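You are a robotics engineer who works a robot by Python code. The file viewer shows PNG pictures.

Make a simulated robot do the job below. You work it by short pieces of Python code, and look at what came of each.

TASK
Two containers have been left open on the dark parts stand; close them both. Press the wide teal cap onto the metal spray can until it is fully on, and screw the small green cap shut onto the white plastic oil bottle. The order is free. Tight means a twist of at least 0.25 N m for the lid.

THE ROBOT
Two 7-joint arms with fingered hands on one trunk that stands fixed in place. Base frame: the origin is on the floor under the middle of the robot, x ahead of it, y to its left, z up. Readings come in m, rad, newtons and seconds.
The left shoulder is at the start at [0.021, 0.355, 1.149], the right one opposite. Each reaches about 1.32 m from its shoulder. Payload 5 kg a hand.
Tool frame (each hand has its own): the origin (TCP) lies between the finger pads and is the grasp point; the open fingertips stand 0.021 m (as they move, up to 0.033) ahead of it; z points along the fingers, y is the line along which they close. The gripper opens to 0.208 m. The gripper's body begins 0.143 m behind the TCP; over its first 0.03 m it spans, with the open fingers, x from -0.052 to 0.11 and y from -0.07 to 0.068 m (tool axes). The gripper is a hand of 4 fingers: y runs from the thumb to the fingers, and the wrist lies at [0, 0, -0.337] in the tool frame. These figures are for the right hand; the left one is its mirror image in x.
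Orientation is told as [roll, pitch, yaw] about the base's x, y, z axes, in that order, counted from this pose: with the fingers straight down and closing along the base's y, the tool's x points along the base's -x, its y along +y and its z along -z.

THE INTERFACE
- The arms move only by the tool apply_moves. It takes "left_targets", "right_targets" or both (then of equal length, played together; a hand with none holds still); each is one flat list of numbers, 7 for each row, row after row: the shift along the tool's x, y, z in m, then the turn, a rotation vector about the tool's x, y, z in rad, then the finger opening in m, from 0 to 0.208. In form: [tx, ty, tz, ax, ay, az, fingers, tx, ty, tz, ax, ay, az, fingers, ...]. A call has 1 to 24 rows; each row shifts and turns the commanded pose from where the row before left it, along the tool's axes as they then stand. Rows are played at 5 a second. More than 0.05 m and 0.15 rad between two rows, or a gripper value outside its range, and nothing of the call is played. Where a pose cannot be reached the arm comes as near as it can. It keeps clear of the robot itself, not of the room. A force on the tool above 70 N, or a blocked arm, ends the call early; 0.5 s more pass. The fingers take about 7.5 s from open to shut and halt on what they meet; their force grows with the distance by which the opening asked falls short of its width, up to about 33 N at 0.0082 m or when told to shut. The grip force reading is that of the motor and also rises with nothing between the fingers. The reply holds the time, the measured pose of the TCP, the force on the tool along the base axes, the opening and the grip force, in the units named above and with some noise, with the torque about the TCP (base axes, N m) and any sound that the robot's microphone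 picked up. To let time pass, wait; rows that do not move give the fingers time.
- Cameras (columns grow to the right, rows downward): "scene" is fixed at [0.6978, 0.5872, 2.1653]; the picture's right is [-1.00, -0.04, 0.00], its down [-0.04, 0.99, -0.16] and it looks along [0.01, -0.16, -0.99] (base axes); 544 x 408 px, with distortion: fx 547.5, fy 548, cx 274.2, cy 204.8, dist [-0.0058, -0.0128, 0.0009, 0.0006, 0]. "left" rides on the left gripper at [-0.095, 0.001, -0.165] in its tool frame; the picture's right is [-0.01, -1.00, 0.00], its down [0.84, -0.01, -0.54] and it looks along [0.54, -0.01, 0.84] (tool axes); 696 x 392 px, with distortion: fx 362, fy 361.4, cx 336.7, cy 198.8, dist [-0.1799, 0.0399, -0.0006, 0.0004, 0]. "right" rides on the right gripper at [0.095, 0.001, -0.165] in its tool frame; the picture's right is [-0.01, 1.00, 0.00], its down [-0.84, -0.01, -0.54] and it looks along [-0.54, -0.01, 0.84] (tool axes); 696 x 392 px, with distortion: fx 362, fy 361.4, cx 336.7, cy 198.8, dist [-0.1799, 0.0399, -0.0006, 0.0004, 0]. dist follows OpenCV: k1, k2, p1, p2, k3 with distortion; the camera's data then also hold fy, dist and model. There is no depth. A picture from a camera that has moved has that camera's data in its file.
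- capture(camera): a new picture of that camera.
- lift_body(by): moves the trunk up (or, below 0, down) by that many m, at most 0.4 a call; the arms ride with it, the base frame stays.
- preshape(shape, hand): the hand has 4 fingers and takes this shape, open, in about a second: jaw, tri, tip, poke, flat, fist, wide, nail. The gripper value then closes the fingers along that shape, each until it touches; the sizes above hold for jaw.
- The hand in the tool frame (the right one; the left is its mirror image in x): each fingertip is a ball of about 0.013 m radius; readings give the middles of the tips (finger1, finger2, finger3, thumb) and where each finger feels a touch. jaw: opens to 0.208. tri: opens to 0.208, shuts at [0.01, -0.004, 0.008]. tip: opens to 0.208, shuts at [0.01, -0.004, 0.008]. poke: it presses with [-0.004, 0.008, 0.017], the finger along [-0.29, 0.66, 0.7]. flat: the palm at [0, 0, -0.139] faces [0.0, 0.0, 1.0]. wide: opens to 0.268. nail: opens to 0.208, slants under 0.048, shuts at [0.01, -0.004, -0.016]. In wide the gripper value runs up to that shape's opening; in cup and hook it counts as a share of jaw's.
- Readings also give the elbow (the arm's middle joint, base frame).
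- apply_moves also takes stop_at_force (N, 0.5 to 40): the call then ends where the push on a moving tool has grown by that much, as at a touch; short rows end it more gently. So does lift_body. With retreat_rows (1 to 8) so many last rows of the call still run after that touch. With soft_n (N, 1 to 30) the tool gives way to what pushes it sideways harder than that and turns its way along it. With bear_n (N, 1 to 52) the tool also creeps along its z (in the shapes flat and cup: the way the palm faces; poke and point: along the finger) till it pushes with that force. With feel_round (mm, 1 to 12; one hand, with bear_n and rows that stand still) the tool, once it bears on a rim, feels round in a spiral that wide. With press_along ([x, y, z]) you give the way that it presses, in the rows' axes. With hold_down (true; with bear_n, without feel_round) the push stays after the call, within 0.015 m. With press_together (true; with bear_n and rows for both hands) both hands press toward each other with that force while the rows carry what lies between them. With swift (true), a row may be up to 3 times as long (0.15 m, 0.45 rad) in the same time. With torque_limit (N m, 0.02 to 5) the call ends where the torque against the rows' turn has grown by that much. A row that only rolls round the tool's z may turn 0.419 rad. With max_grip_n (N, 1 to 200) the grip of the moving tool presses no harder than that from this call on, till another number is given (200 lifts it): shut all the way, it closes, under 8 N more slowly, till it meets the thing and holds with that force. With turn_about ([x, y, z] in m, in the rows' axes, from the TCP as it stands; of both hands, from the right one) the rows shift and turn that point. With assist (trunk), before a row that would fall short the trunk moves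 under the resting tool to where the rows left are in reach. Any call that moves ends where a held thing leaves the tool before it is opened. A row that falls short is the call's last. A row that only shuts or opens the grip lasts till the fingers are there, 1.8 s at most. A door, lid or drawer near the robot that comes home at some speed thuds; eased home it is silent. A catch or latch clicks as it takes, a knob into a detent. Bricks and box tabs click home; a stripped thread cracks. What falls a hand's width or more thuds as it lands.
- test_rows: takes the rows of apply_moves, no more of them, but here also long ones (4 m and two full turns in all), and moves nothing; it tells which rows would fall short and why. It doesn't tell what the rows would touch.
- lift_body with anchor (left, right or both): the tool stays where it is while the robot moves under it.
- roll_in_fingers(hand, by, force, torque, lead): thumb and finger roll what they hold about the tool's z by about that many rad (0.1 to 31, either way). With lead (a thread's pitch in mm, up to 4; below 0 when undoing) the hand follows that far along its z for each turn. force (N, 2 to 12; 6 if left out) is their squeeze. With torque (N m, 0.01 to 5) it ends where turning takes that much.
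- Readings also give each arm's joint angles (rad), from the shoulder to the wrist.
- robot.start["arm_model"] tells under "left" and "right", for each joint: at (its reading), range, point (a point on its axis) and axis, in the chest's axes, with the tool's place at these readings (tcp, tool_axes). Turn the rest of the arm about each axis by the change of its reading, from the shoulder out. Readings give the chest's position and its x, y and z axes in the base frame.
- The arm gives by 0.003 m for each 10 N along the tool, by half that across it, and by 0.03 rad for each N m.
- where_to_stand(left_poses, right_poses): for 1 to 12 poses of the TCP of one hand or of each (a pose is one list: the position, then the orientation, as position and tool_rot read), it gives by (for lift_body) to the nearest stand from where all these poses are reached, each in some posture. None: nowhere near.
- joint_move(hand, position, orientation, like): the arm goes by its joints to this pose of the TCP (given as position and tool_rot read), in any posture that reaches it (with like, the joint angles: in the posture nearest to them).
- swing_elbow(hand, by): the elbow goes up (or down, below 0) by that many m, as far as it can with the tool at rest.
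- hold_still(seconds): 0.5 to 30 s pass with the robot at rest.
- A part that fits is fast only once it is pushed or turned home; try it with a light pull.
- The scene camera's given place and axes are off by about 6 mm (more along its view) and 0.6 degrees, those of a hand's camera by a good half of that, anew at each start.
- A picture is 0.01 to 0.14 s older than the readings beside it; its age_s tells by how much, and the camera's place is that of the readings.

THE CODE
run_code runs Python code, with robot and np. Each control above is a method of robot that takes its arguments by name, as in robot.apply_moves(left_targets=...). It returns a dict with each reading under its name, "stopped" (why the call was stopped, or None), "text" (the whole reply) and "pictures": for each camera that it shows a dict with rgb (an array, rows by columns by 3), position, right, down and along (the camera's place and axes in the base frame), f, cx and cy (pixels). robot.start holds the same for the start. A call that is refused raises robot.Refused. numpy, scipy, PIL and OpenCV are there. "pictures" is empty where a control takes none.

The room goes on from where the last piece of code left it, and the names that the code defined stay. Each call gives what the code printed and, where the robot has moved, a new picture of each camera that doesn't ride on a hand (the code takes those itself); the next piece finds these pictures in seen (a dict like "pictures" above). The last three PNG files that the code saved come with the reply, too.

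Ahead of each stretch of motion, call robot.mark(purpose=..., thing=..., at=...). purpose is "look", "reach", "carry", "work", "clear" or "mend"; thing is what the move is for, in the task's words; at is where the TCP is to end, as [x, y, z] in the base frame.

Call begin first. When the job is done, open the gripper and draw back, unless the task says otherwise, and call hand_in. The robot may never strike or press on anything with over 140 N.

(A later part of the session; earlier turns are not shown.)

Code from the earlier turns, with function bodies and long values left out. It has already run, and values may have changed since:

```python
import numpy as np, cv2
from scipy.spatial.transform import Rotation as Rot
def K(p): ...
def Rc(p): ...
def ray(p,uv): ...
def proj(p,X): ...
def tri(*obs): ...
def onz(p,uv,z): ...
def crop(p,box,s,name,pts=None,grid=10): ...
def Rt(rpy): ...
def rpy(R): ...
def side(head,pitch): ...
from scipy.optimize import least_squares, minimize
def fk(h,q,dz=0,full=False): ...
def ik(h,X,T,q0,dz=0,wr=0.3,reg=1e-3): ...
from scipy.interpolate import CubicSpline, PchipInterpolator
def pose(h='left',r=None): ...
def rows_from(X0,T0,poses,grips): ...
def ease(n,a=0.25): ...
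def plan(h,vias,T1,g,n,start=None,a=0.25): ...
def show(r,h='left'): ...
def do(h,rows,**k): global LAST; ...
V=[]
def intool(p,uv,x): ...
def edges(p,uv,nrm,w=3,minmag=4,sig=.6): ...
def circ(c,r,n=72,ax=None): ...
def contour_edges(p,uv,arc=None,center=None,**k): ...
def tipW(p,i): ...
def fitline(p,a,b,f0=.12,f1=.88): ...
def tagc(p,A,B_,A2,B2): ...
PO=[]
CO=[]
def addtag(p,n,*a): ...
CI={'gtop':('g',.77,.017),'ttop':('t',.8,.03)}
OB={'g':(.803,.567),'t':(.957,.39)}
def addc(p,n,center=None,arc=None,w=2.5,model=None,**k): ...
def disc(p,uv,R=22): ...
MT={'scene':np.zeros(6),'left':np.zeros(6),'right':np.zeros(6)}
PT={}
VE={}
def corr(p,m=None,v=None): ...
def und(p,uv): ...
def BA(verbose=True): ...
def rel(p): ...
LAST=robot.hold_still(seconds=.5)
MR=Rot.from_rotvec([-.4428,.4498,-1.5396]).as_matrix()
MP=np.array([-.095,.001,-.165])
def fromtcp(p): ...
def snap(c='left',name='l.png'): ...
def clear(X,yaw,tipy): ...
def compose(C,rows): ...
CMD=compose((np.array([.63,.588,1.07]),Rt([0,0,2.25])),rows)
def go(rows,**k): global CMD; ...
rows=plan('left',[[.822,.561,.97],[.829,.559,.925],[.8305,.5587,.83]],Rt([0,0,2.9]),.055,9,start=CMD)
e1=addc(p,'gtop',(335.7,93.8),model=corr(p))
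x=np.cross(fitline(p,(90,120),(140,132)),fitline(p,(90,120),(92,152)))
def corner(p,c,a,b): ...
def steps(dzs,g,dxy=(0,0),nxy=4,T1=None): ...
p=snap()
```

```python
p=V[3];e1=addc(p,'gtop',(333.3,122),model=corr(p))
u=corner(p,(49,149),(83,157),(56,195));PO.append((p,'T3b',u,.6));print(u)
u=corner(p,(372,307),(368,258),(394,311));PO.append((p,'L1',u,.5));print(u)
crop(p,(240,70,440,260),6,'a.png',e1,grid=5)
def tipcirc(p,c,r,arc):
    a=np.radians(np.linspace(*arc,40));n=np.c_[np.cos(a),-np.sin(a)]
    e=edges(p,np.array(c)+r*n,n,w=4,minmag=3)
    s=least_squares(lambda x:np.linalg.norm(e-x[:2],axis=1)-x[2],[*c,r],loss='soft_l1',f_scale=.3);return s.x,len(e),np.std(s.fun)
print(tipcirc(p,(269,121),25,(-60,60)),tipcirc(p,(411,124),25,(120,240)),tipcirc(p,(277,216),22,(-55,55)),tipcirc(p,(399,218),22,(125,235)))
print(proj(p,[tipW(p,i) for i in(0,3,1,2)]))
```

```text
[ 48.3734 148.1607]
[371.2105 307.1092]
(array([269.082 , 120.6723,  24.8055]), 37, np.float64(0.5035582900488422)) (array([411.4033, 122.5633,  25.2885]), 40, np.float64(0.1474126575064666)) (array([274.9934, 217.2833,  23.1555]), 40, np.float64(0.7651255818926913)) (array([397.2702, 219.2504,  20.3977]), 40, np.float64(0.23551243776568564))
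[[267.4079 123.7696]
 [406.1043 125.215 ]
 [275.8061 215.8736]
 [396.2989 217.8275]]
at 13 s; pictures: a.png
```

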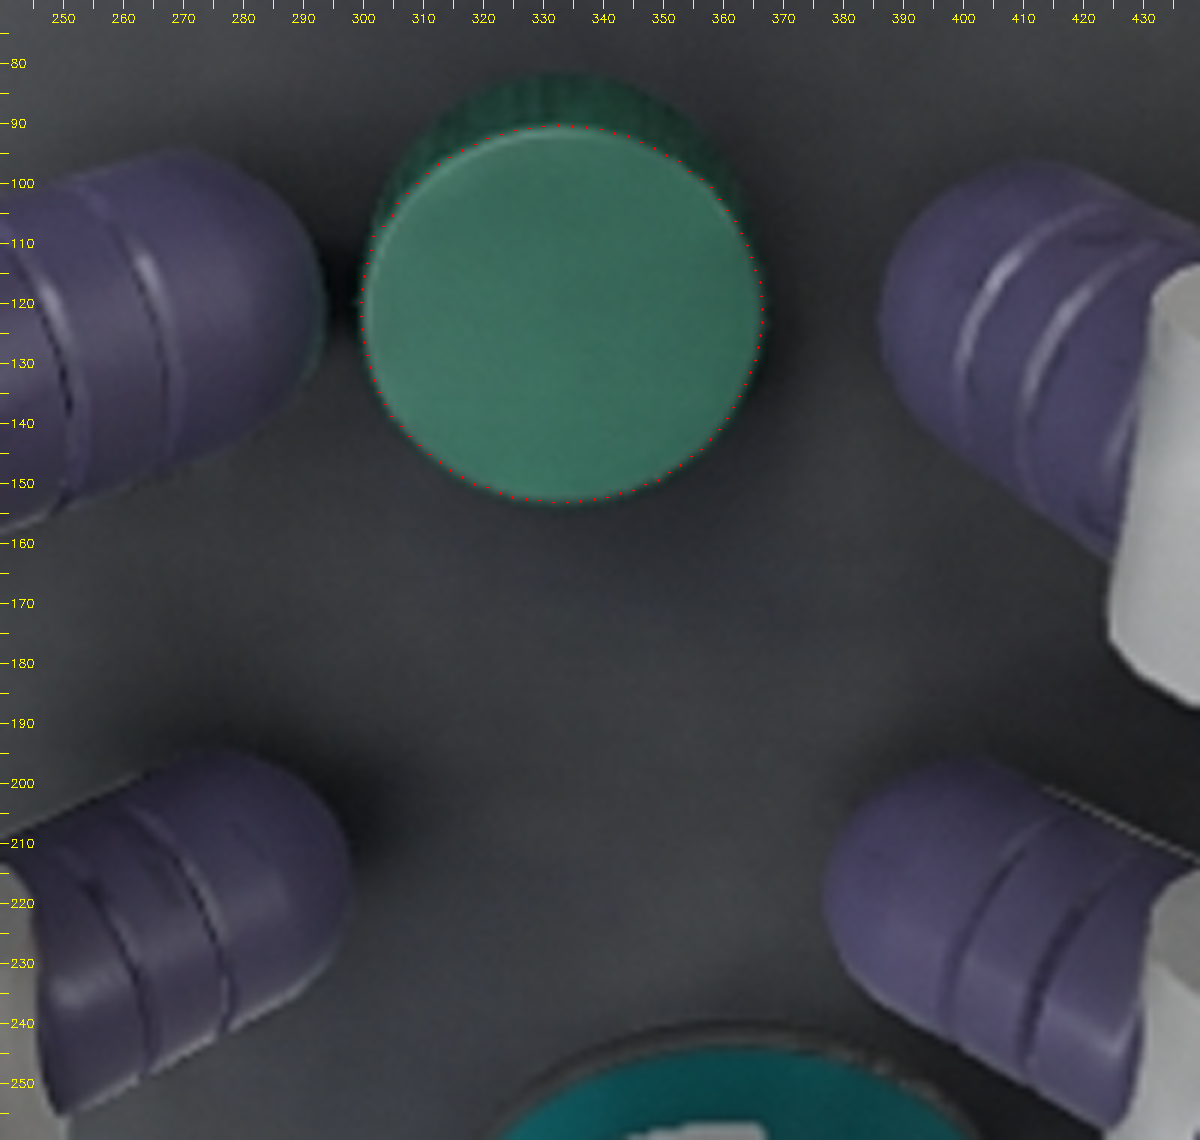

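```python
r=go([0,.002,0,0,0,0,.042, 0,.001,0,0,0,0,.036, 0,0,0,0,0,0,.02, 0,0,0,0,0,0,.02, 0,0,0,0,0,0,.02]);p=snap()
crop(p,(240,70,440,260),6,'a.png',grid=5)
```

```text
time_s: 14.0
left_position: [0.83, 0.5575, 0.7848]
left_tool_rot: [0.003, 0.0, 2.897]
left_contact_force: [0.2, -0.1, 0.0]
left_mean force: [-0.05, -0.04, 0.08]
left_ft_torque: [-0.03, -0.02, 0.01]
left_opening: 0.0297
left_grip_force: 33.0
left_shape: tri
left_fingertips: [[-0.0291, 0.0241, 0.0063], [0.0287, 0.0088, 0.001], [0.0291, -0.0101, 0.0016], [-0.0288, -0.0268, 0.0071]]
left_touch: [[-0.0288, 0.0151, 0.0073], -, -, [-0.027, -0.0173, 0.0064]]
left_joint angles: [-1.086, 2.505, 0.569, 1.264, -0.92, 1.094, 1.59]
left_elbow: [0.4099, 0.6424, 1.3167]
left joints allow a turn about the tool's z of: [4.538, -1.396]
chest position: [0.0003, 0.0008, 1.1485] 
stopped: None
cmd [0.8295 0.5552 0.7843] [0.003 0.    2.897]
view 4
at 14 s; pictures: scene, l.png, a.png
```

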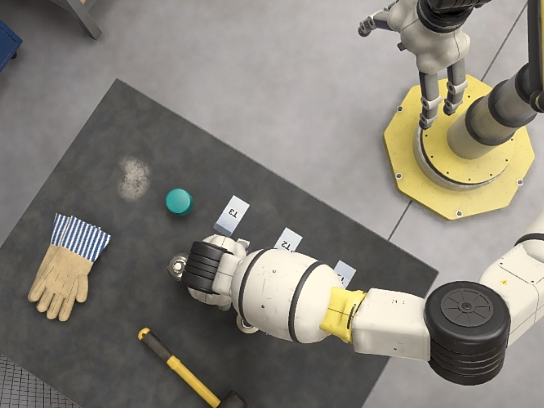

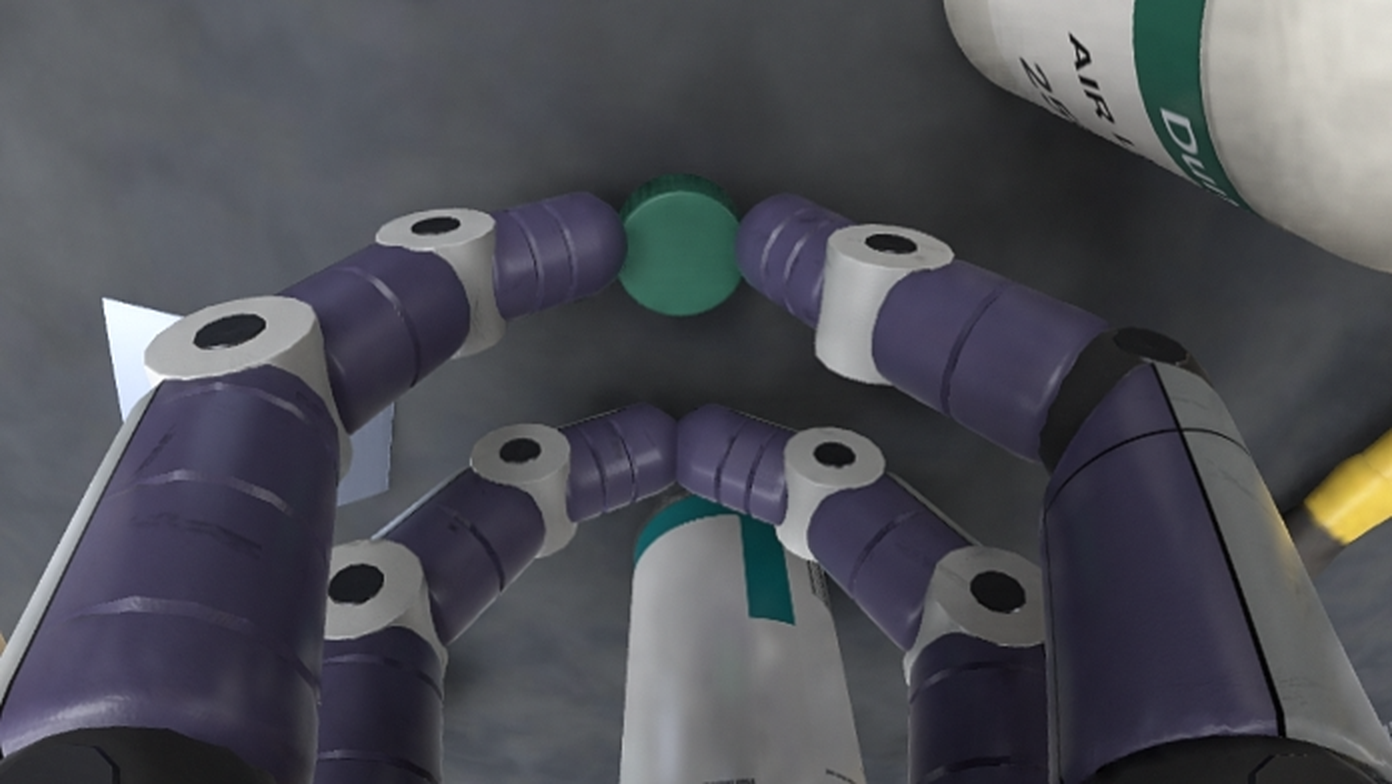

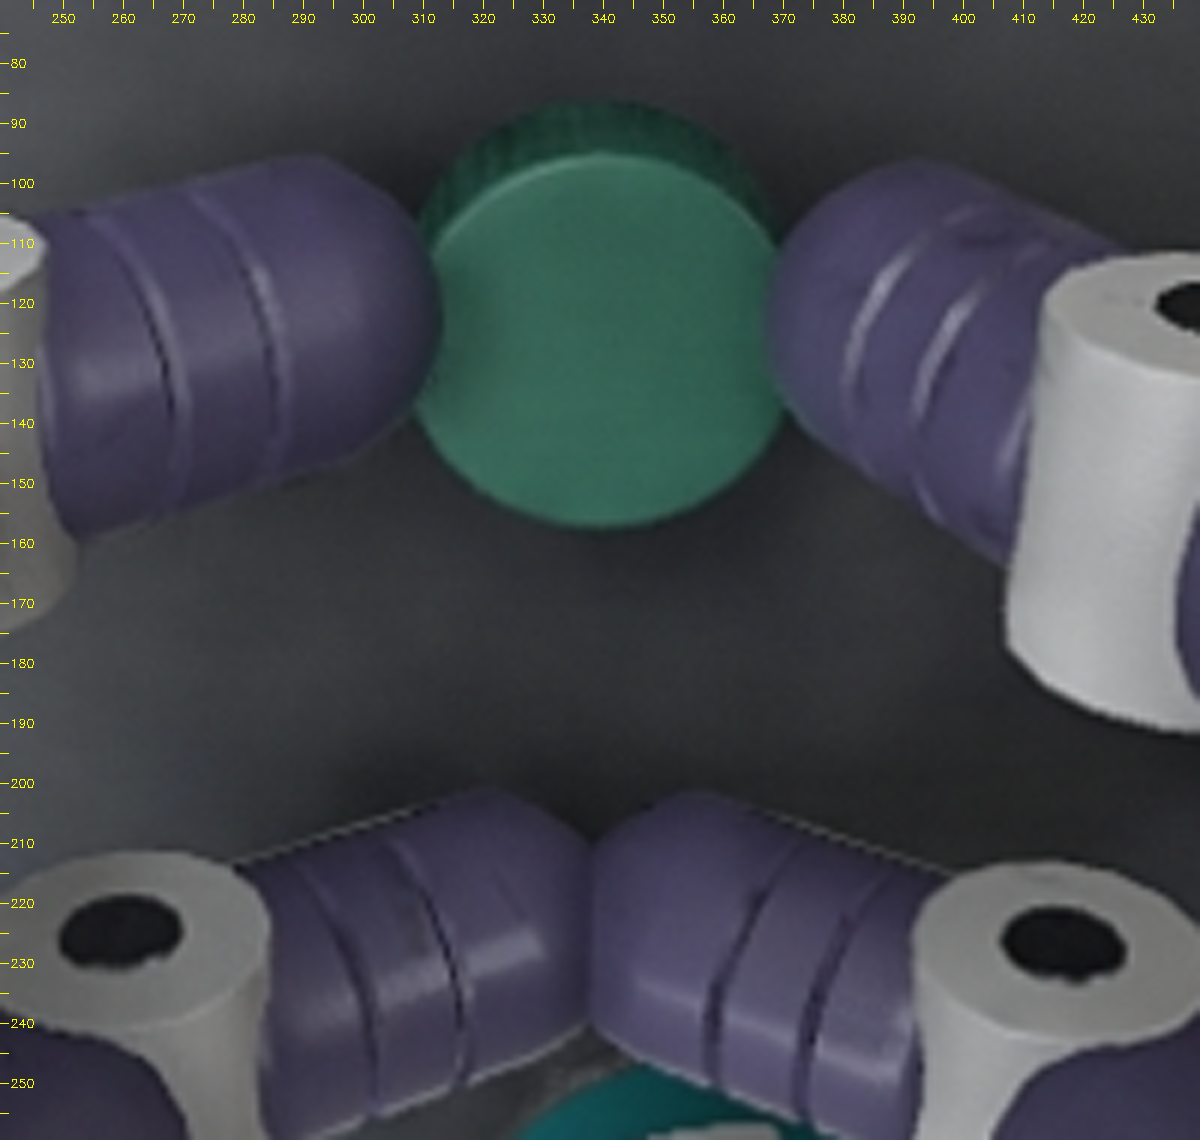

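```python
import re,json
def getcmd():
    t=robot.test_rows(left_targets=[0,0,0,0,0,0,.02])['text'];W=np.array(json.loads(t[t.index('[['):t.index(']]')+2]))
    L=np.array(LAST['left_fingertips']);return W,L
W,L=getcmd();T=Rt([0,0,2.9]);print((W-L@T.T).mean(0))
CMD=((W-L@T.T).mean(0),T)
def path(keys,n,g,a=.2,pt=np.zeros(3)):
    # keys: (x,y,z,yaw) of a tool-fixed point; equal pace by the larger of shift and turn
    X0,T0=CMD;y0=rpy(T0)[2];y0+=2*np.pi*round((keys[0][3]-y0)/(2*np.pi))
    k=np.array([[*(X0+T0@pt),y0],*keys]);D=np.diff(k,axis=0)
    d=np.r_[0,np.cumsum(np.hypot(np.linalg.norm(D[:,:3],axis=1)/.03,D[:,3]/.15))];sp=PchipInterpolator(d/d[-1],k)
    ps=[]
    for u in ease(n,a):
        v=sp(u);T=Rt([0,0,v[3]]);ps.append((v[:3]-T@pt,T))
    rows=rows_from(X0,T0,ps,np.broadcast_to(g,n));A=np.array(rows).reshape(-1,7)
    print('max step',np.linalg.norm(A[:,:3],axis=1).max().round(4),np.linalg.norm(A[:,3:6],axis=1).max().round(4));return rows
T=Rt([0,0,3.6]);XA=np.r_[OB['b'],0]-T@[-.052,-.04,0];XA[2]=.995;print(XA)
x,y,_=CMD[0]
rows=path([[x,y,.86,2.9],[x-.002,y+.001,.93,2.9],[x-.004,y+.015,.982,3.05],[*XA,3.6]],16,.02)
print(robot.test_rows(left_targets=rows)['text'])
T=Rt([0,0,4.2]);XB=np.r_[OB['b'],.945]+.028*T[:,0]
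robot.mark(purpose='carry',thing='small green cap',at=XB.tolist())
go(rows);p=snap()
```

```text
[0.829  0.556  0.7833]
[0.8219 0.6562 0.995 ]
max step 0.0257 0.107
every row is in reach
left fingertips at the last pose, as now bent (base frame): [[0.807, 0.621, 0.988], [0.852, 0.661, 0.993], [0.844, 0.679, 0.993], [0.785, 0.667, 0.987]]
time_s: 17.6
left_position: [0.8216, 0.6584, 0.9926]
left_tool_rot: [-0.003, 0.0, -2.687]
left_contact_force: [1.0, 0.5, -0.2]
left_ft_torque: [-0.02, 0.03, 0.02]
left_opening: 0.0295
left_grip_force: 33.1
left_shape: tri
left_fingertips: [[-0.0291, 0.0241, 0.0063], [0.0287, 0.0088, 0.001], [0.0291, -0.0101, 0.0016], [-0.0288, -0.0268, 0.0071]]
left_touch: [[-0.0278, 0.0156, 0.0064], -, -, [-0.0278, -0.0173, 0.0068]]
left_joint angles: [-0.869, 2.466, 0.536, 1.091, -0.846, 1.401, 2.093]
left_elbow: [0.3576, 0.6594, 1.3855]
left joints allow a turn about the tool's z of: [5.236, -0.873]
chest position: [0.0014, -0.0007, 1.147] 
stopped: None
cmd [0.8219 0.6562 0.995 ] [ 0.      0.     -2.6832]
view 5
at 18 s; pictures: scene, l.png
```

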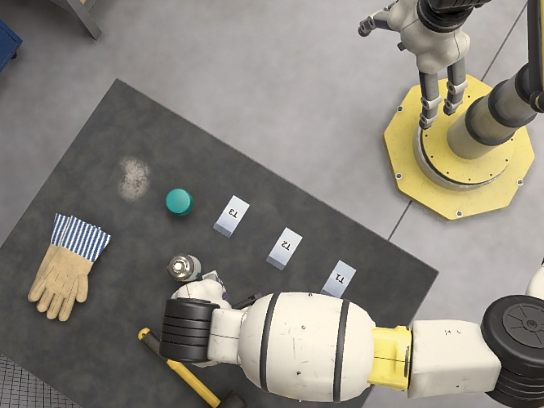

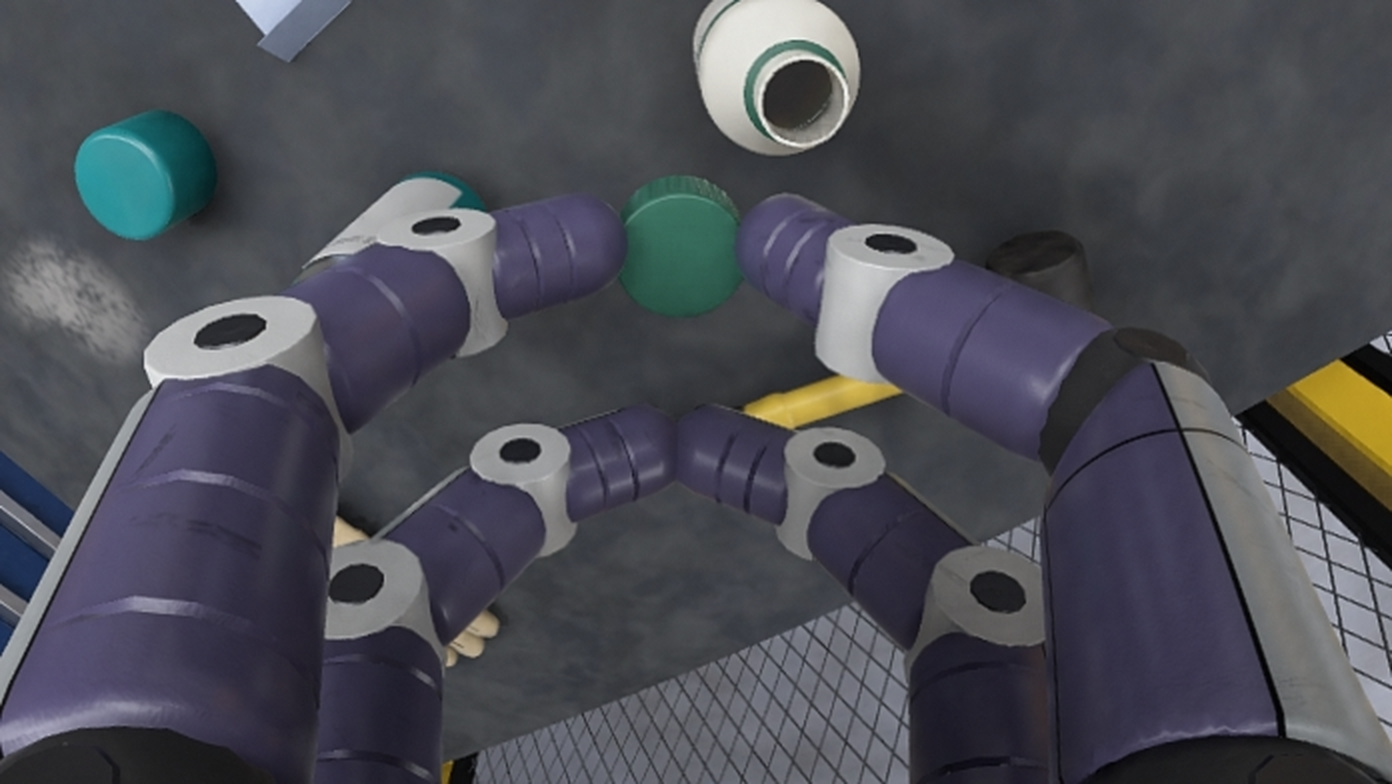

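```python
import inspect
EXTRA=[]
def BA(verbose=False,vn=(.0003,.001)):
    views={id(o[0]):o[0] for o in PO+CO}
    names=sorted({o[1] for o in PO})
    for n in names:
        if n not in PT: PT[n]=tri(*[(corr(o[0]),o[2]) for o in PO if o[1]==n])[0]
    idx={};x0=[]
    def reg(k,v): idx[k]=slice(len(x0),len(x0)+len(v));x0.extend(v)
    for c in MT: reg(c,MT[c])
    for i in views: reg(i,VE.get(i,np.zeros(6)))
    for n in names: reg('p'+n,PT[n])
    cs=sorted({c[1] for c in CO})
    for n in cs: reg('c'+n,CI[n][1:])
    obs_=sorted({CI[n][0] for n in cs})
    for o in obs_: reg('o'+o,OB[o])
    UC=[und(c[0],c[2]) for c in CO];UP=[und(o[0],[o[2]])[0] for o in PO]
    nm=lambda p:next((i for i,v in enumerate(V) if v is p),p['cam'])
    def f(x,detail=False):
        r=[];det=[]
        r.append(x[idx['scene']]/np.array([.006,.006,.012,.01,.01,.01]))
        for c in('left','right'): r.append(x[idx[c]]/np.array([.003,.003,.004,.006,.006,.006]))
        Q={}
        for i,p in views.items():
            r.append(x[idx[i]]/(np.repeat(vn,3)*(.01 if p['cam']=='scene' else p.get('loose',1))));Q[i]=corr(p,x[idx[p['cam']]],x[idx[i]])
        for (p,n,uv,s),u in zip(PO,UP):
            q=Q[id(p)];c=Rc(q)@(x[idx['p'+n]]-q['position']);e=(c[:2]/c[2]-u[:2])*p['f'];r.append(e/s)
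            if detail: det.append((nm(p),n,np.linalg.norm(e)))
        zs=np.array([x[idx['p'+n]][2] for n in names if n[0]=='T']);r.append((zs-zs.mean())/.0005);r.append([(zs.mean()-.762)/.001])
        for (p,n,e),u in zip(CO,UC):
            q=Q[id(p)];z,rad=x[idx['c'+n]];c=x[idx['o'+CI[n][0]]];d=u@Rc(q);t=(z-q['position'][2])/d[:,2]
            w=q['position'][:2]+d[:,:2]*t[:,None]-c;L=np.linalg.norm(w,axis=1);nn=w/L[:,None]
            g=np.c_[nn,-(nn*d[:,:2]).sum(1)/d[:,2]]@Rc(q).T
            e_=(L-rad)/(t*np.linalg.norm(g[:,:2],axis=1))*p['f']
            if detail: det.append((nm(p),n,np.sqrt((e_**2).mean())))
            e_=np.sign(e_)*np.sqrt(2*.25*(np.sqrt(1+e_**2/.25)-1))
            r.append(e_/.4*np.sqrt(min(1,8/len(e_))))
        for ex in EXTRA:
            e=np.atleast_1d(ex(lambda k:x[idx[k]]));r.append(e)
            if detail: print('extra',e)
        return det if detail else np.concatenate(r)
    s=least_squares(f,np.array(x0),x_scale=.001,max_nfev=25);x=s.x
    sd=np.sqrt(np.diag(np.linalg.pinv(s.jac.T@s.jac)))
    for c in MT: MT[c]=x[idx[c]];print(c,MT[c],sd[idx[c]])
    for i in views: VE[i]=x[idx[i]]
    for n in names: PT[n]=x[idx['p'+n]];print(n,PT[n],sd[idx['p'+n]]) if verbose else 0
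    for n in cs: CI[n]=(CI[n][0],*x[idx['c'+n]]);print(n,x[idx['c'+n]],sd[idx['c'+n]])
    for o in obs_: OB[o]=x[idx['o'+o]];print(o,OB[o],sd[idx['o'+o]])
    print('cost',s.cost,[(a,b,round(float(c),2)) for a,b,c in f(x,True) if c>.45])
    for i,p in views.items():
        if p['cam']=='left': print(nm(p),VE[i])
def exf(g):
    q=corr(V[3],g('left'),np.zeros(6));u=proj(q,[tipW(V[3],i) for i in(0,3,1,2)])
    return np.r_[(u[:2].mean(0)-[340,121.6])/[1.2,2.5],(u[2:].mean(0)-[337.5,218])/[1,2.5]]
EXTRA[:]=[exf]
V[0]['loose']=2;V[5]['loose']=2
p=V[5];print(proj(corr(p),[*OB['b'],CI['neck'][1]]),proj(corr(p),[*OB['t'],CI['ttop'][1]]))
e1=addc(p,'neck',(402.3,49.3),model=corr(p),w=1.5);e2=addc(p,'ttop',(61.5,92),model=corr(p),arc=(110,290))
crop(p,(295,0,440,165),7,'a.png',e1,grid=5);crop(p,(25,45,120,130),9,'b.png',e2,grid=5)
BA()
```

```text
[[395.9169  54.5407]] [[58.6663 96.8761]]
scene [ 0.0023 -0.0003 -0.001  -0.0098 -0.0055 -0.0058] [0.0041 0.0042 0.0039 0.0031 0.003  0.0035]
left [-0.0003 -0.0005  0.0023 -0.0023 -0.0035 -0.0036] [0.0005 0.0008 0.0012 0.002  0.0021 0.0031]
right [-0.0005 -0.0003 -0.0063 -0.0016 -0.0052 -0.0022] [0.0024 0.0023 0.0025 0.0033 0.0033 0.0035]
gtop [0.7765 0.0166] [0.0012 0.0001]
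neck [0.9306 0.0124] [0.0023 0.0001]
noz [0.9203 0.0078] [0.0015 0.0001]
ttop [0.8046 0.0311] [0.0013 0.0002]
b [0.7552 0.6663] [0.0009 0.0007]
c [0.9217 0.5533] [0.0013 0.0007]
g [0.801  0.5626] [0.0008 0.0005]
t [0.9551 0.3868] [0.0014 0.0009]
extra [-0.853   0.872   0.3464 -0.3484]
cost 38.23336017446931 [(1, 'T2a', 1.3), ('scene', 'neck', 0.47), (5, 'neck', 0.85)]
0 [ 0.0002  0.0006  0.0006 -0.0024  0.0001  0.0011]
1 [ 0.0002  0.     -0.0001  0.0002  0.0007 -0.    ]
2 [-0.0002 -0.0003 -0.0001  0.0008 -0.0007  0.0002]
3 [ 0.0001 -0.      0.0001  0.      0.0004  0.    ]
5 [-0.0006  0.0004  0.     -0.0015 -0.0017 -0.0021]
at 18 s; pictures: a.png, b.png
```

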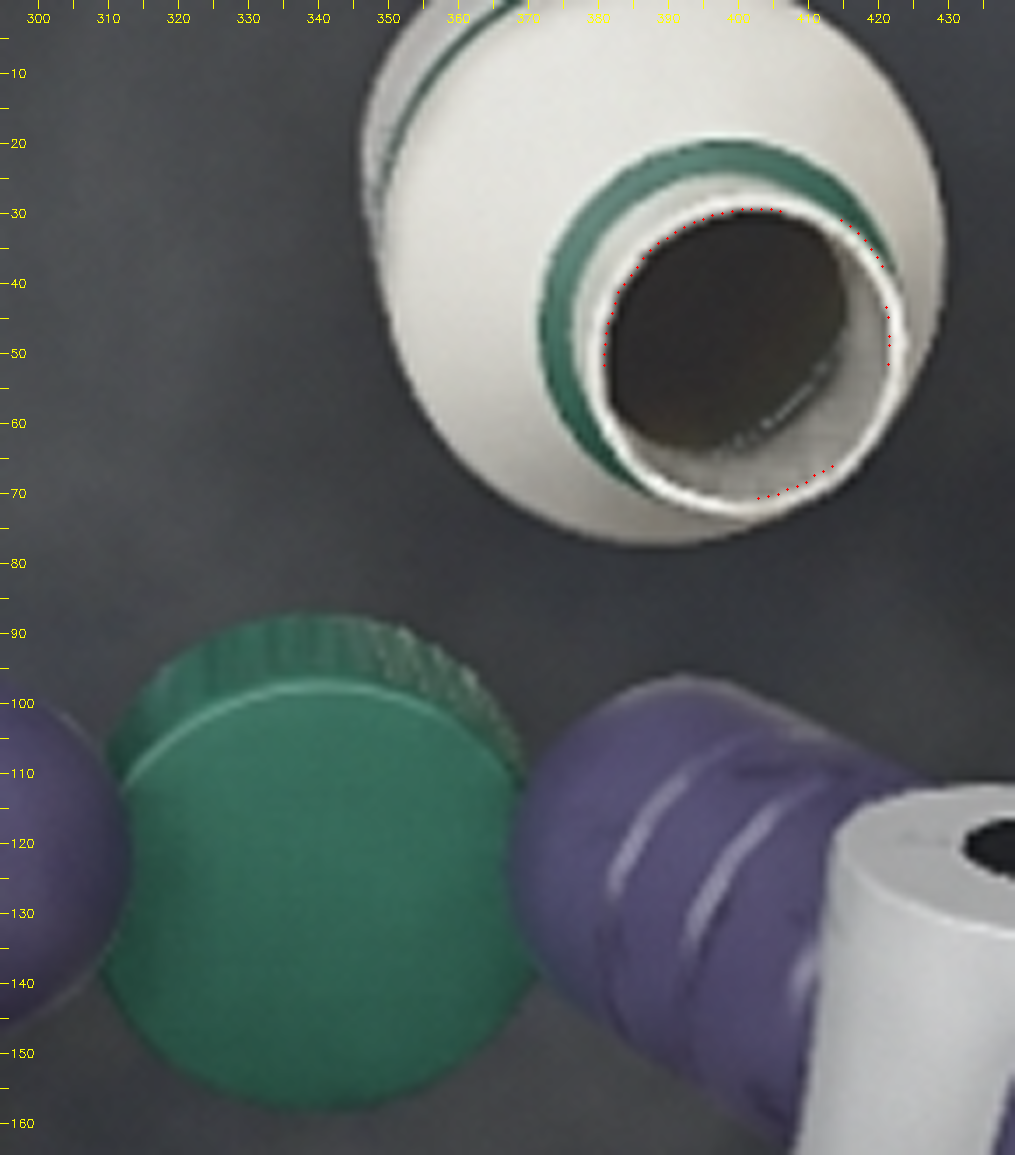

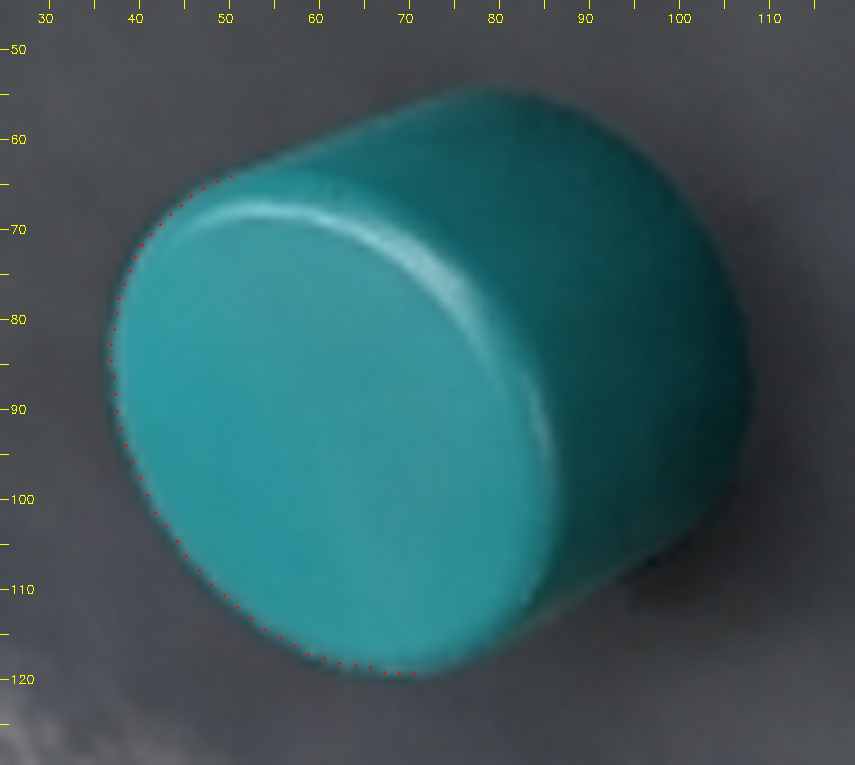

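```python
e1=addc(p,'neck',(401.2,50.2),model=corr(p),w=1.2)
def toolcam():
    q=dict(V[3]);q['position']=MP;q['right'],q['down'],q['along']=MR.T;return corr(q,MT['left'],np.zeros(6))
def dist_curve(uv,e):
    a=uv;b=np.roll(uv,-1,0);d=b-a;t=np.clip(((e[:,None]-a)*d).sum(2)/(d*d).sum(1),0,1);c=a+t[...,None]*d
    D=np.linalg.norm(e[:,None]-c,axis=2);i=D.argmin(1);j=np.arange(len(e));w=e-c[j,i]
    return D[j,i]*np.sign(d[i,0]*w[:,1]-d[i,1]*w[:,0])
def capfit(p,x0,h=.0155,rb=.017,rt=.0166,name=None,fix=None):
    tc=toolcam();x=np.array(x0,float)
    def cur(x):
        ax=np.array([x[3],x[4],1.]);ax/=np.linalg.norm(ax)
        return proj(tc,circ(x[:3],rt,120,ax)),proj(tc,circ(x[:3]+h*ax,rb,120,ax))
    for w in(3,1.8):
        a,b=cur(x);ea=contour_edges(p,a,[(40,140),(210,330)],w=w);eb=contour_edges(p,b,(30,150),w=w)
        s=least_squares(lambda y:np.r_[dist_curve(cur(y)[0],ea),dist_curve(cur(y)[1],eb),(y[2]-x0[2])/.0005],x,x_scale=[.001]*3+[.03]*2,loss='soft_l1',f_scale=.3);x=s.x
    if name: crop(p,(295,30,385,165),8,name,np.vstack(cur(x)),grid=5)
    print(x,np.std(s.fun),'bottom',x[:3]+h*np.array([x[3],x[4],1]));return x
BA()
capfit(V[3],[-.029,.002,.008,0,0]);capfit(V[4],[-.027,-.0015,.008,0,0]);cx=capfit(V[5],[-.0265,-.0015,.008,0,0],name='a.png')
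```

```text
scene [ 0.0019 -0.0001 -0.001  -0.0097 -0.0052 -0.0055] [0.0041 0.0042 0.0039 0.0031 0.003  0.0035]
left [-0.0003 -0.0004  0.0023 -0.0021 -0.0037 -0.0035] [0.0005 0.0008 0.0012 0.002  0.0021 0.0031]
right [-0.0005 -0.0002 -0.0062 -0.0016 -0.0052 -0.002 ] [0.0024 0.0023 0.0025 0.0033 0.0033 0.0035]
gtop [0.7765 0.0166] [0.0012 0.0001]
neck [0.93   0.0124] [0.0023 0.0001]
noz [0.9203 0.0078] [0.0015 0.0001]
ttop [0.8046 0.0311] [0.0013 0.0002]
b [0.7555 0.6665] [0.0009 0.0007]
c [0.9218 0.5533] [0.0013 0.0007]
g [0.8011 0.5626] [0.0008 0.0005]
t [0.9552 0.3868] [0.0014 0.0009]
extra [-0.9083  0.8199  0.3068 -0.3777]
cost 31.423249041872914 [(1, 'T2a', 1.29), ('scene', 'neck', 0.46)]
0 [ 0.0002  0.0006  0.0006 -0.0024  0.0002  0.0012]
1 [ 0.0002  0.     -0.0001  0.0001  0.0007  0.    ]
2 [-0.0002 -0.0003 -0.0001  0.0008 -0.0007  0.0002]
3 [ 0.0001 -0.      0.0001  0.      0.0004  0.    ]
5 [-0.0005  0.0004 -0.0001 -0.0014 -0.0016 -0.0023]
[-0.0292  0.0029  0.0083  0.01    0.0008] 0.14742276249511393 bottom [-0.029   0.0029  0.0238]
[-0.027  -0.0006  0.0081  0.0114  0.0246] 0.2152118831478039 bottom [-0.0268 -0.0003  0.0236]
[-0.0264 -0.0007  0.008   0.0006  0.0119] 0.33484003591441236 bottom [-0.0264 -0.0005  0.0235]
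at 18 s; pictures: a.png
```

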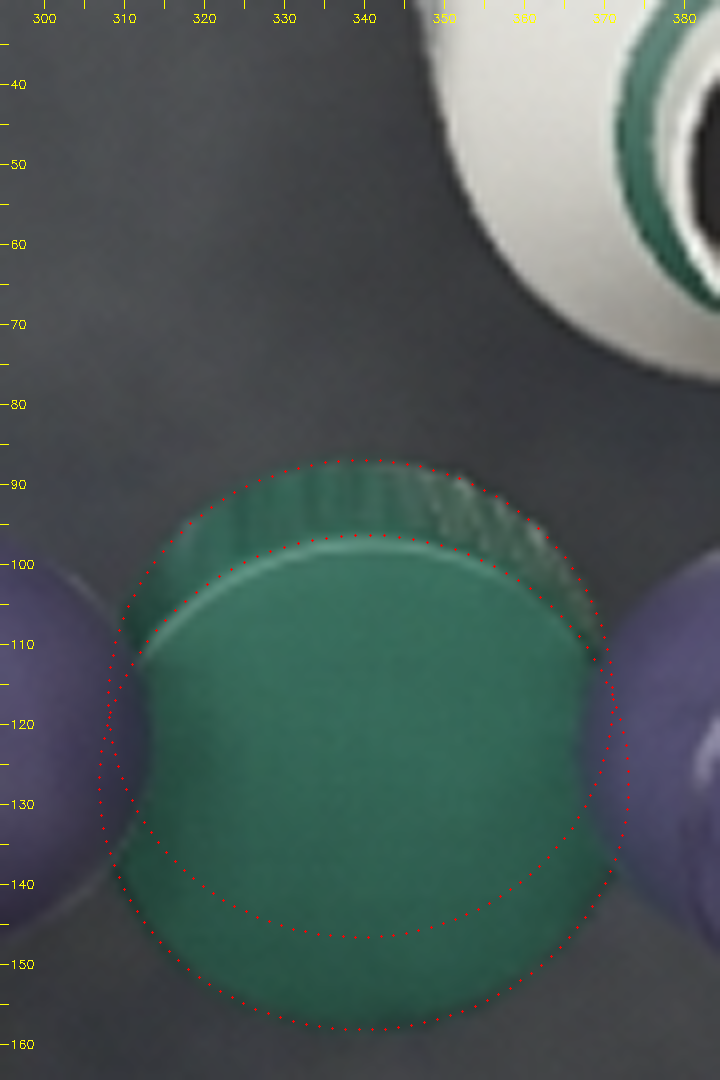

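```python
CP=np.array([-.0264,-.0005,.0235])
rows=path([[*OB['b'],.951,4.35]],7,.02,a=.35,pt=CP)+[0,0,0,0,0,0,.02]
print(robot.test_rows(left_targets=rows)['text'])
go(rows);p=snap()
pts=np.vstack([proj(corr(p),circ([*OB['b'],CI['neck'][1]],r)) for r in(.0124,)])
crop(p,(285,20,395,165),8,'a.png',pts,grid=5)
```

```text
max step 0.0125 0.1332
every row is in reach
left fingertips at the last pose, as now bent (base frame): [[0.779, 0.656, 0.968], [0.784, 0.715, 0.973], [0.766, 0.722, 0.973], [0.731, 0.674, 0.967]]
time_s: 19.5
left_position: [0.7658, 0.6913, 0.9742]
left_tool_rot: [-0.002, -0.003, -1.93]
left_contact_force: [0.9, 0.0, 0.4]
left_ft_torque: [0.02, -0.01, -0.01]
left_opening: 0.0295
left_grip_force: 33.5
left_shape: tri
left_fingertips: [[-0.0291, 0.0241, 0.0063], [0.0287, 0.0088, 0.001], [0.0291, -0.0101, 0.0016], [-0.0288, -0.0268, 0.0071]]
left_touch: [[-0.0282, 0.0157, 0.0066], -, -, [-0.0279, -0.0174, 0.0071]]
left_joint angles: [-0.726, 2.416, 0.34, 1.267, -0.798, 1.297, 2.822]
left_elbow: [0.3048, 0.6858, 1.4155]
left joints allow a turn about the tool's z of: [5.934, -0.175]
chest position: [0.0008, -0.0016, 1.1481] 
stopped: None
cmd [0.7653 0.691  0.9745] [ 0.      0.     -1.9332]
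view 6
at 19 s; pictures: scene, l.png, a.png
```

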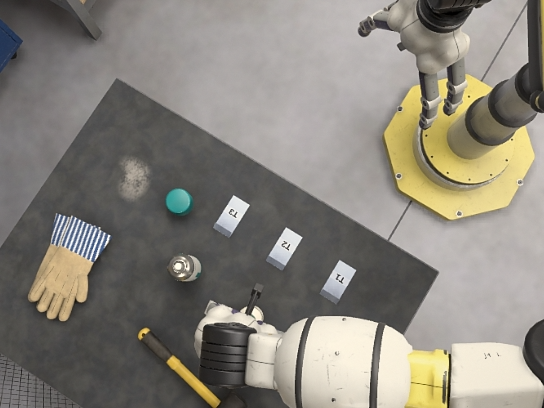

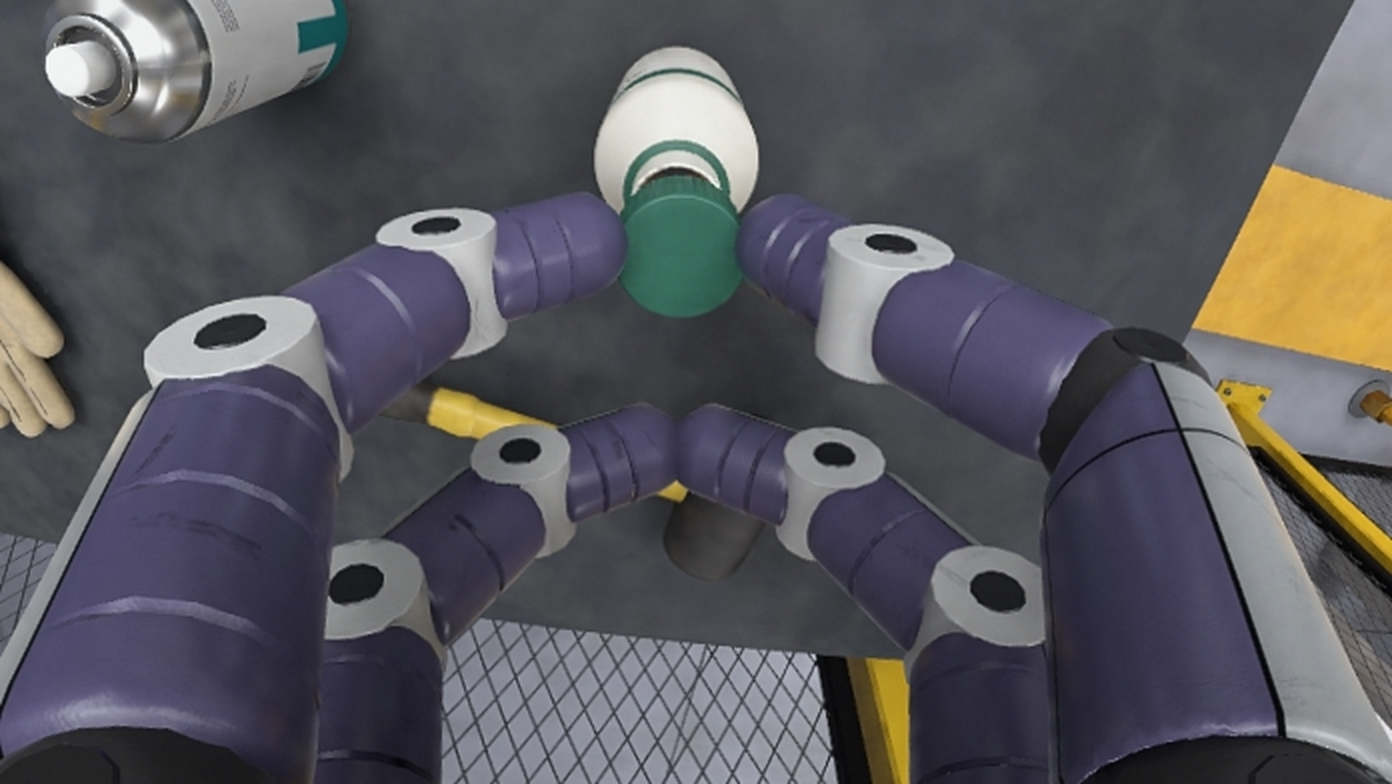

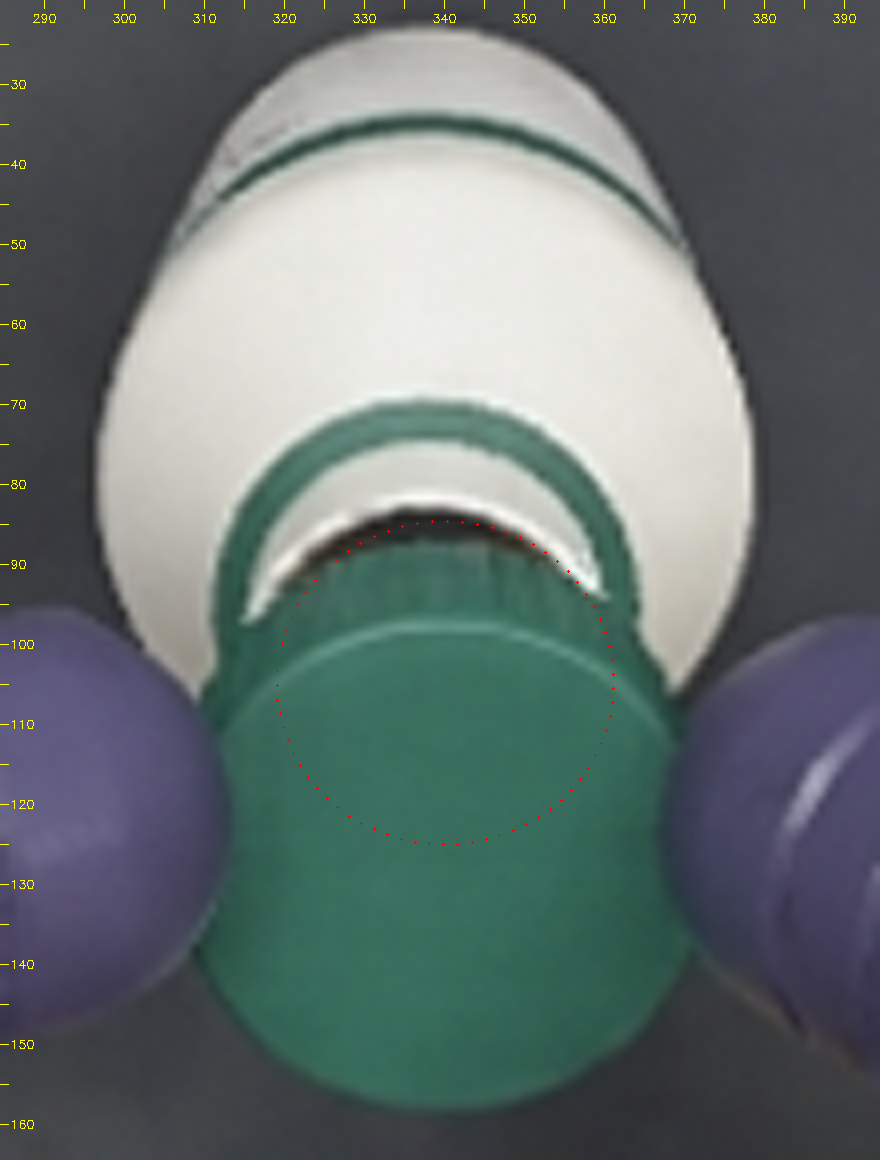

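```python
p=V[6]
e1=addc(p,'neck',(337.8,103),model=corr(p),arc=(40,145),w=1.5)
print(proj(corr(p),[*OB['c'],CI['noz'][1]]))
e2=addc(p,'noz',(33.5,35),model=corr(p),arc=(100,290),w=2.5)
CI['col']=('b',.9135,.0140)
es=[]
for v,arc in((V[1],(50,230)),(V[5],(50,220)),(V[6],(15,165))):
    m=corr(v)
    if v is V[6]: m=dict(m);m['cx']-=2.3;m['cy']-=1.5
    es.append(addc(v,'col',model=m,arc=arc,w=2))
crop(V[1],(440,15,515,95),7,'a.png',es[0],grid=5);crop(p,(300,55,380,115),8,'b.png',np.vstack([e1,es[2]]),grid=5);crop(p,(10,0,180,80),6,'c.png',e2,grid=5)
BA()
X,T=pose();q=corr(p);tc=toolcam()
def totool(p,W):
    q=corr(p);tc=toolcam();return tc['position']+Rc(tc).T@(Rc(q)@(np.array(W)-q['position']))
print('neck in tool',totool(p,[*OB['b'],CI['neck'][1]]),T.T@([*OB['b'],CI['neck'][1]]-X))
```

```text
[[34.1627 36.2567]]
scene [ 0.      0.0005 -0.0011 -0.0091 -0.0046 -0.0059] [0.004  0.0042 0.0039 0.0031 0.0029 0.0032]
left [-0.0002  0.0002  0.0033 -0.0016 -0.0037 -0.0038] [0.0004 0.0007 0.001  0.0018 0.002  0.0027]
right [-0.0008  0.0002 -0.0056 -0.0016 -0.0056 -0.002 ] [0.0024 0.0022 0.0025 0.0033 0.0033 0.0033]
col [0.9137 0.0139] [0.0022 0.0002]
gtop [0.7762 0.0166] [0.0012 0.0001]
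neck [0.9285 0.0125] [0.0021 0.0001]
noz [0.9192 0.0078] [0.0014 0.0001]
ttop [0.8042 0.0311] [0.0012 0.0002]
b [0.7566 0.6665] [0.0005 0.0006]
c [0.9232 0.5533] [0.0011 0.0006]
g [0.8019 0.5624] [0.0005 0.0004]
t [0.9562 0.3867] [0.0012 0.0009]
extra [-1.021   0.2304  0.1617 -0.7198]
cost 38.45059727872444 [(0, 'T2a', 0.46), (1, 'T2a', 1.34), ('scene', 'neck', 0.47)]
0 [ 0.0003  0.0006  0.0005 -0.0026  0.0009  0.0013]
1 [ 0.0002 -0.      0.0001  0.0001  0.0009 -0.0005]
2 [-0.0002 -0.0003 -0.0001  0.0008 -0.0007  0.0002]
3 [ 0.0001 -0.      0.0001  0.      0.0004 -0.    ]
5 [-0.001   0.0003  0.     -0.0012 -0.0021 -0.0026]
6 [ 0.0001  0.0001 -0.0001 -0.0001 -0.0001  0.0006]
neck in tool [-0.0263  0.0003  0.046 ] [-0.0263  0.0002  0.0458]
at 19 s; pictures: a.png, b.png, c.png
```

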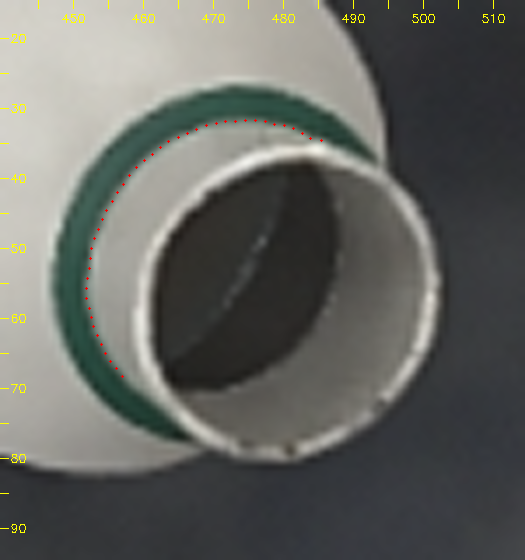

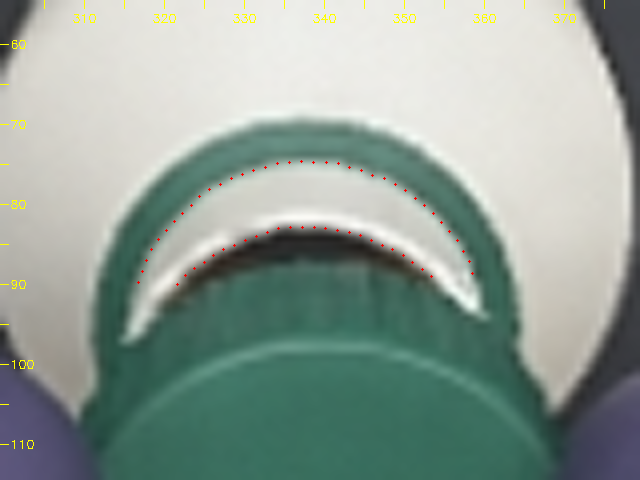

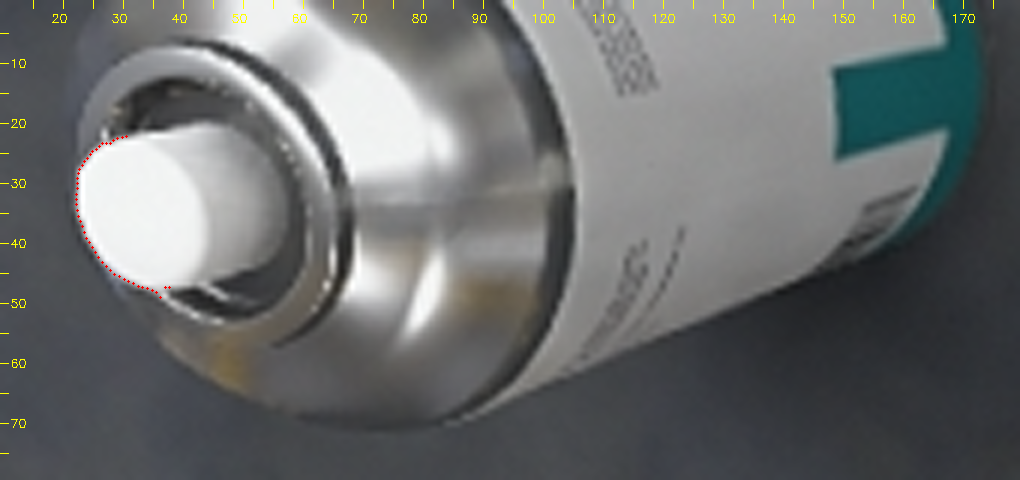

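```python
cx=capfit(V[6],[-.026,-.0006,.0086,0,0]);CP=cx[:3]+.0155*np.array([cx[3],cx[4],1])
X,T=pose();d=np.array(OB['b'])-(X+T@CP)[:2];print(d)
r=go(steps([-.0045]*4+[-.0015]*13,.02,d,nxy=3),stop_at_force=3);p=snap()
X,T=pose();print('cap bottom',X+T@CP)
cx=capfit(p,[-.026,-.0006,.0086,0,0],name='a.png')
pr=snap('right','r.png');crop(pr,(440,300,520,392),9,'r.png')
```

```text
[-0.0262 -0.0008  0.0067 -0.0414  0.0177] 0.5975257306516305 bottom [-0.0268 -0.0005  0.0222]
[0.0008 0.0002]
time_s: 22.1
left_position: [0.7669, 0.6917, 0.9494]
left_tool_rot: [0.002, 0.002, -1.934]
left_contact_force: [-0.5, 0.2, 0.3]
left_ft_torque: [0.03, -0.05, -0.03]
left_opening: 0.0296
left_grip_force: 32.6
left_shape: tri
left_fingertips: [[-0.0291, 0.0241, 0.0063], [0.0287, 0.0088, 0.001], [0.0291, -0.0101, 0.0016], [-0.0288, -0.0268, 0.0071]]
left_touch: [[-0.0285, 0.0153, 0.0077], -, -, [-0.028, -0.0171, 0.0071]]
left_joint angles: [-0.744, 2.41, 0.33, 1.288, -0.805, 1.251, 2.826]
left_elbow: [0.3102, 0.6867, 1.4097]
left joints allow a turn about the tool's z of: [5.934, -0.175]
chest position: [0.0008, -0.0015, 1.1481]
stopped in row 11 (left hand): the force on the tool changed by as much as was asked; the commanded pose now lies on the row's line, as far along as the tool got 
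stopped: stopped in row 11 (left hand): the force on the tool changed by as much as was asked; the commanded pose now lies on the row's line, as far along as the tool got
cmd [0.7669 0.6917 0.9494] [ 0.002  0.002 -1.934]
view 7
cap bottom [0.7569 0.6669 0.9271]
[-0.0251 -0.001   0.0092 -0.0121  0.008 ] 0.40814349424692237 bottom [-0.0253 -0.0008  0.0247]
view 8
at 22 s; pictures: scene, l.png, a.png, r.png
```

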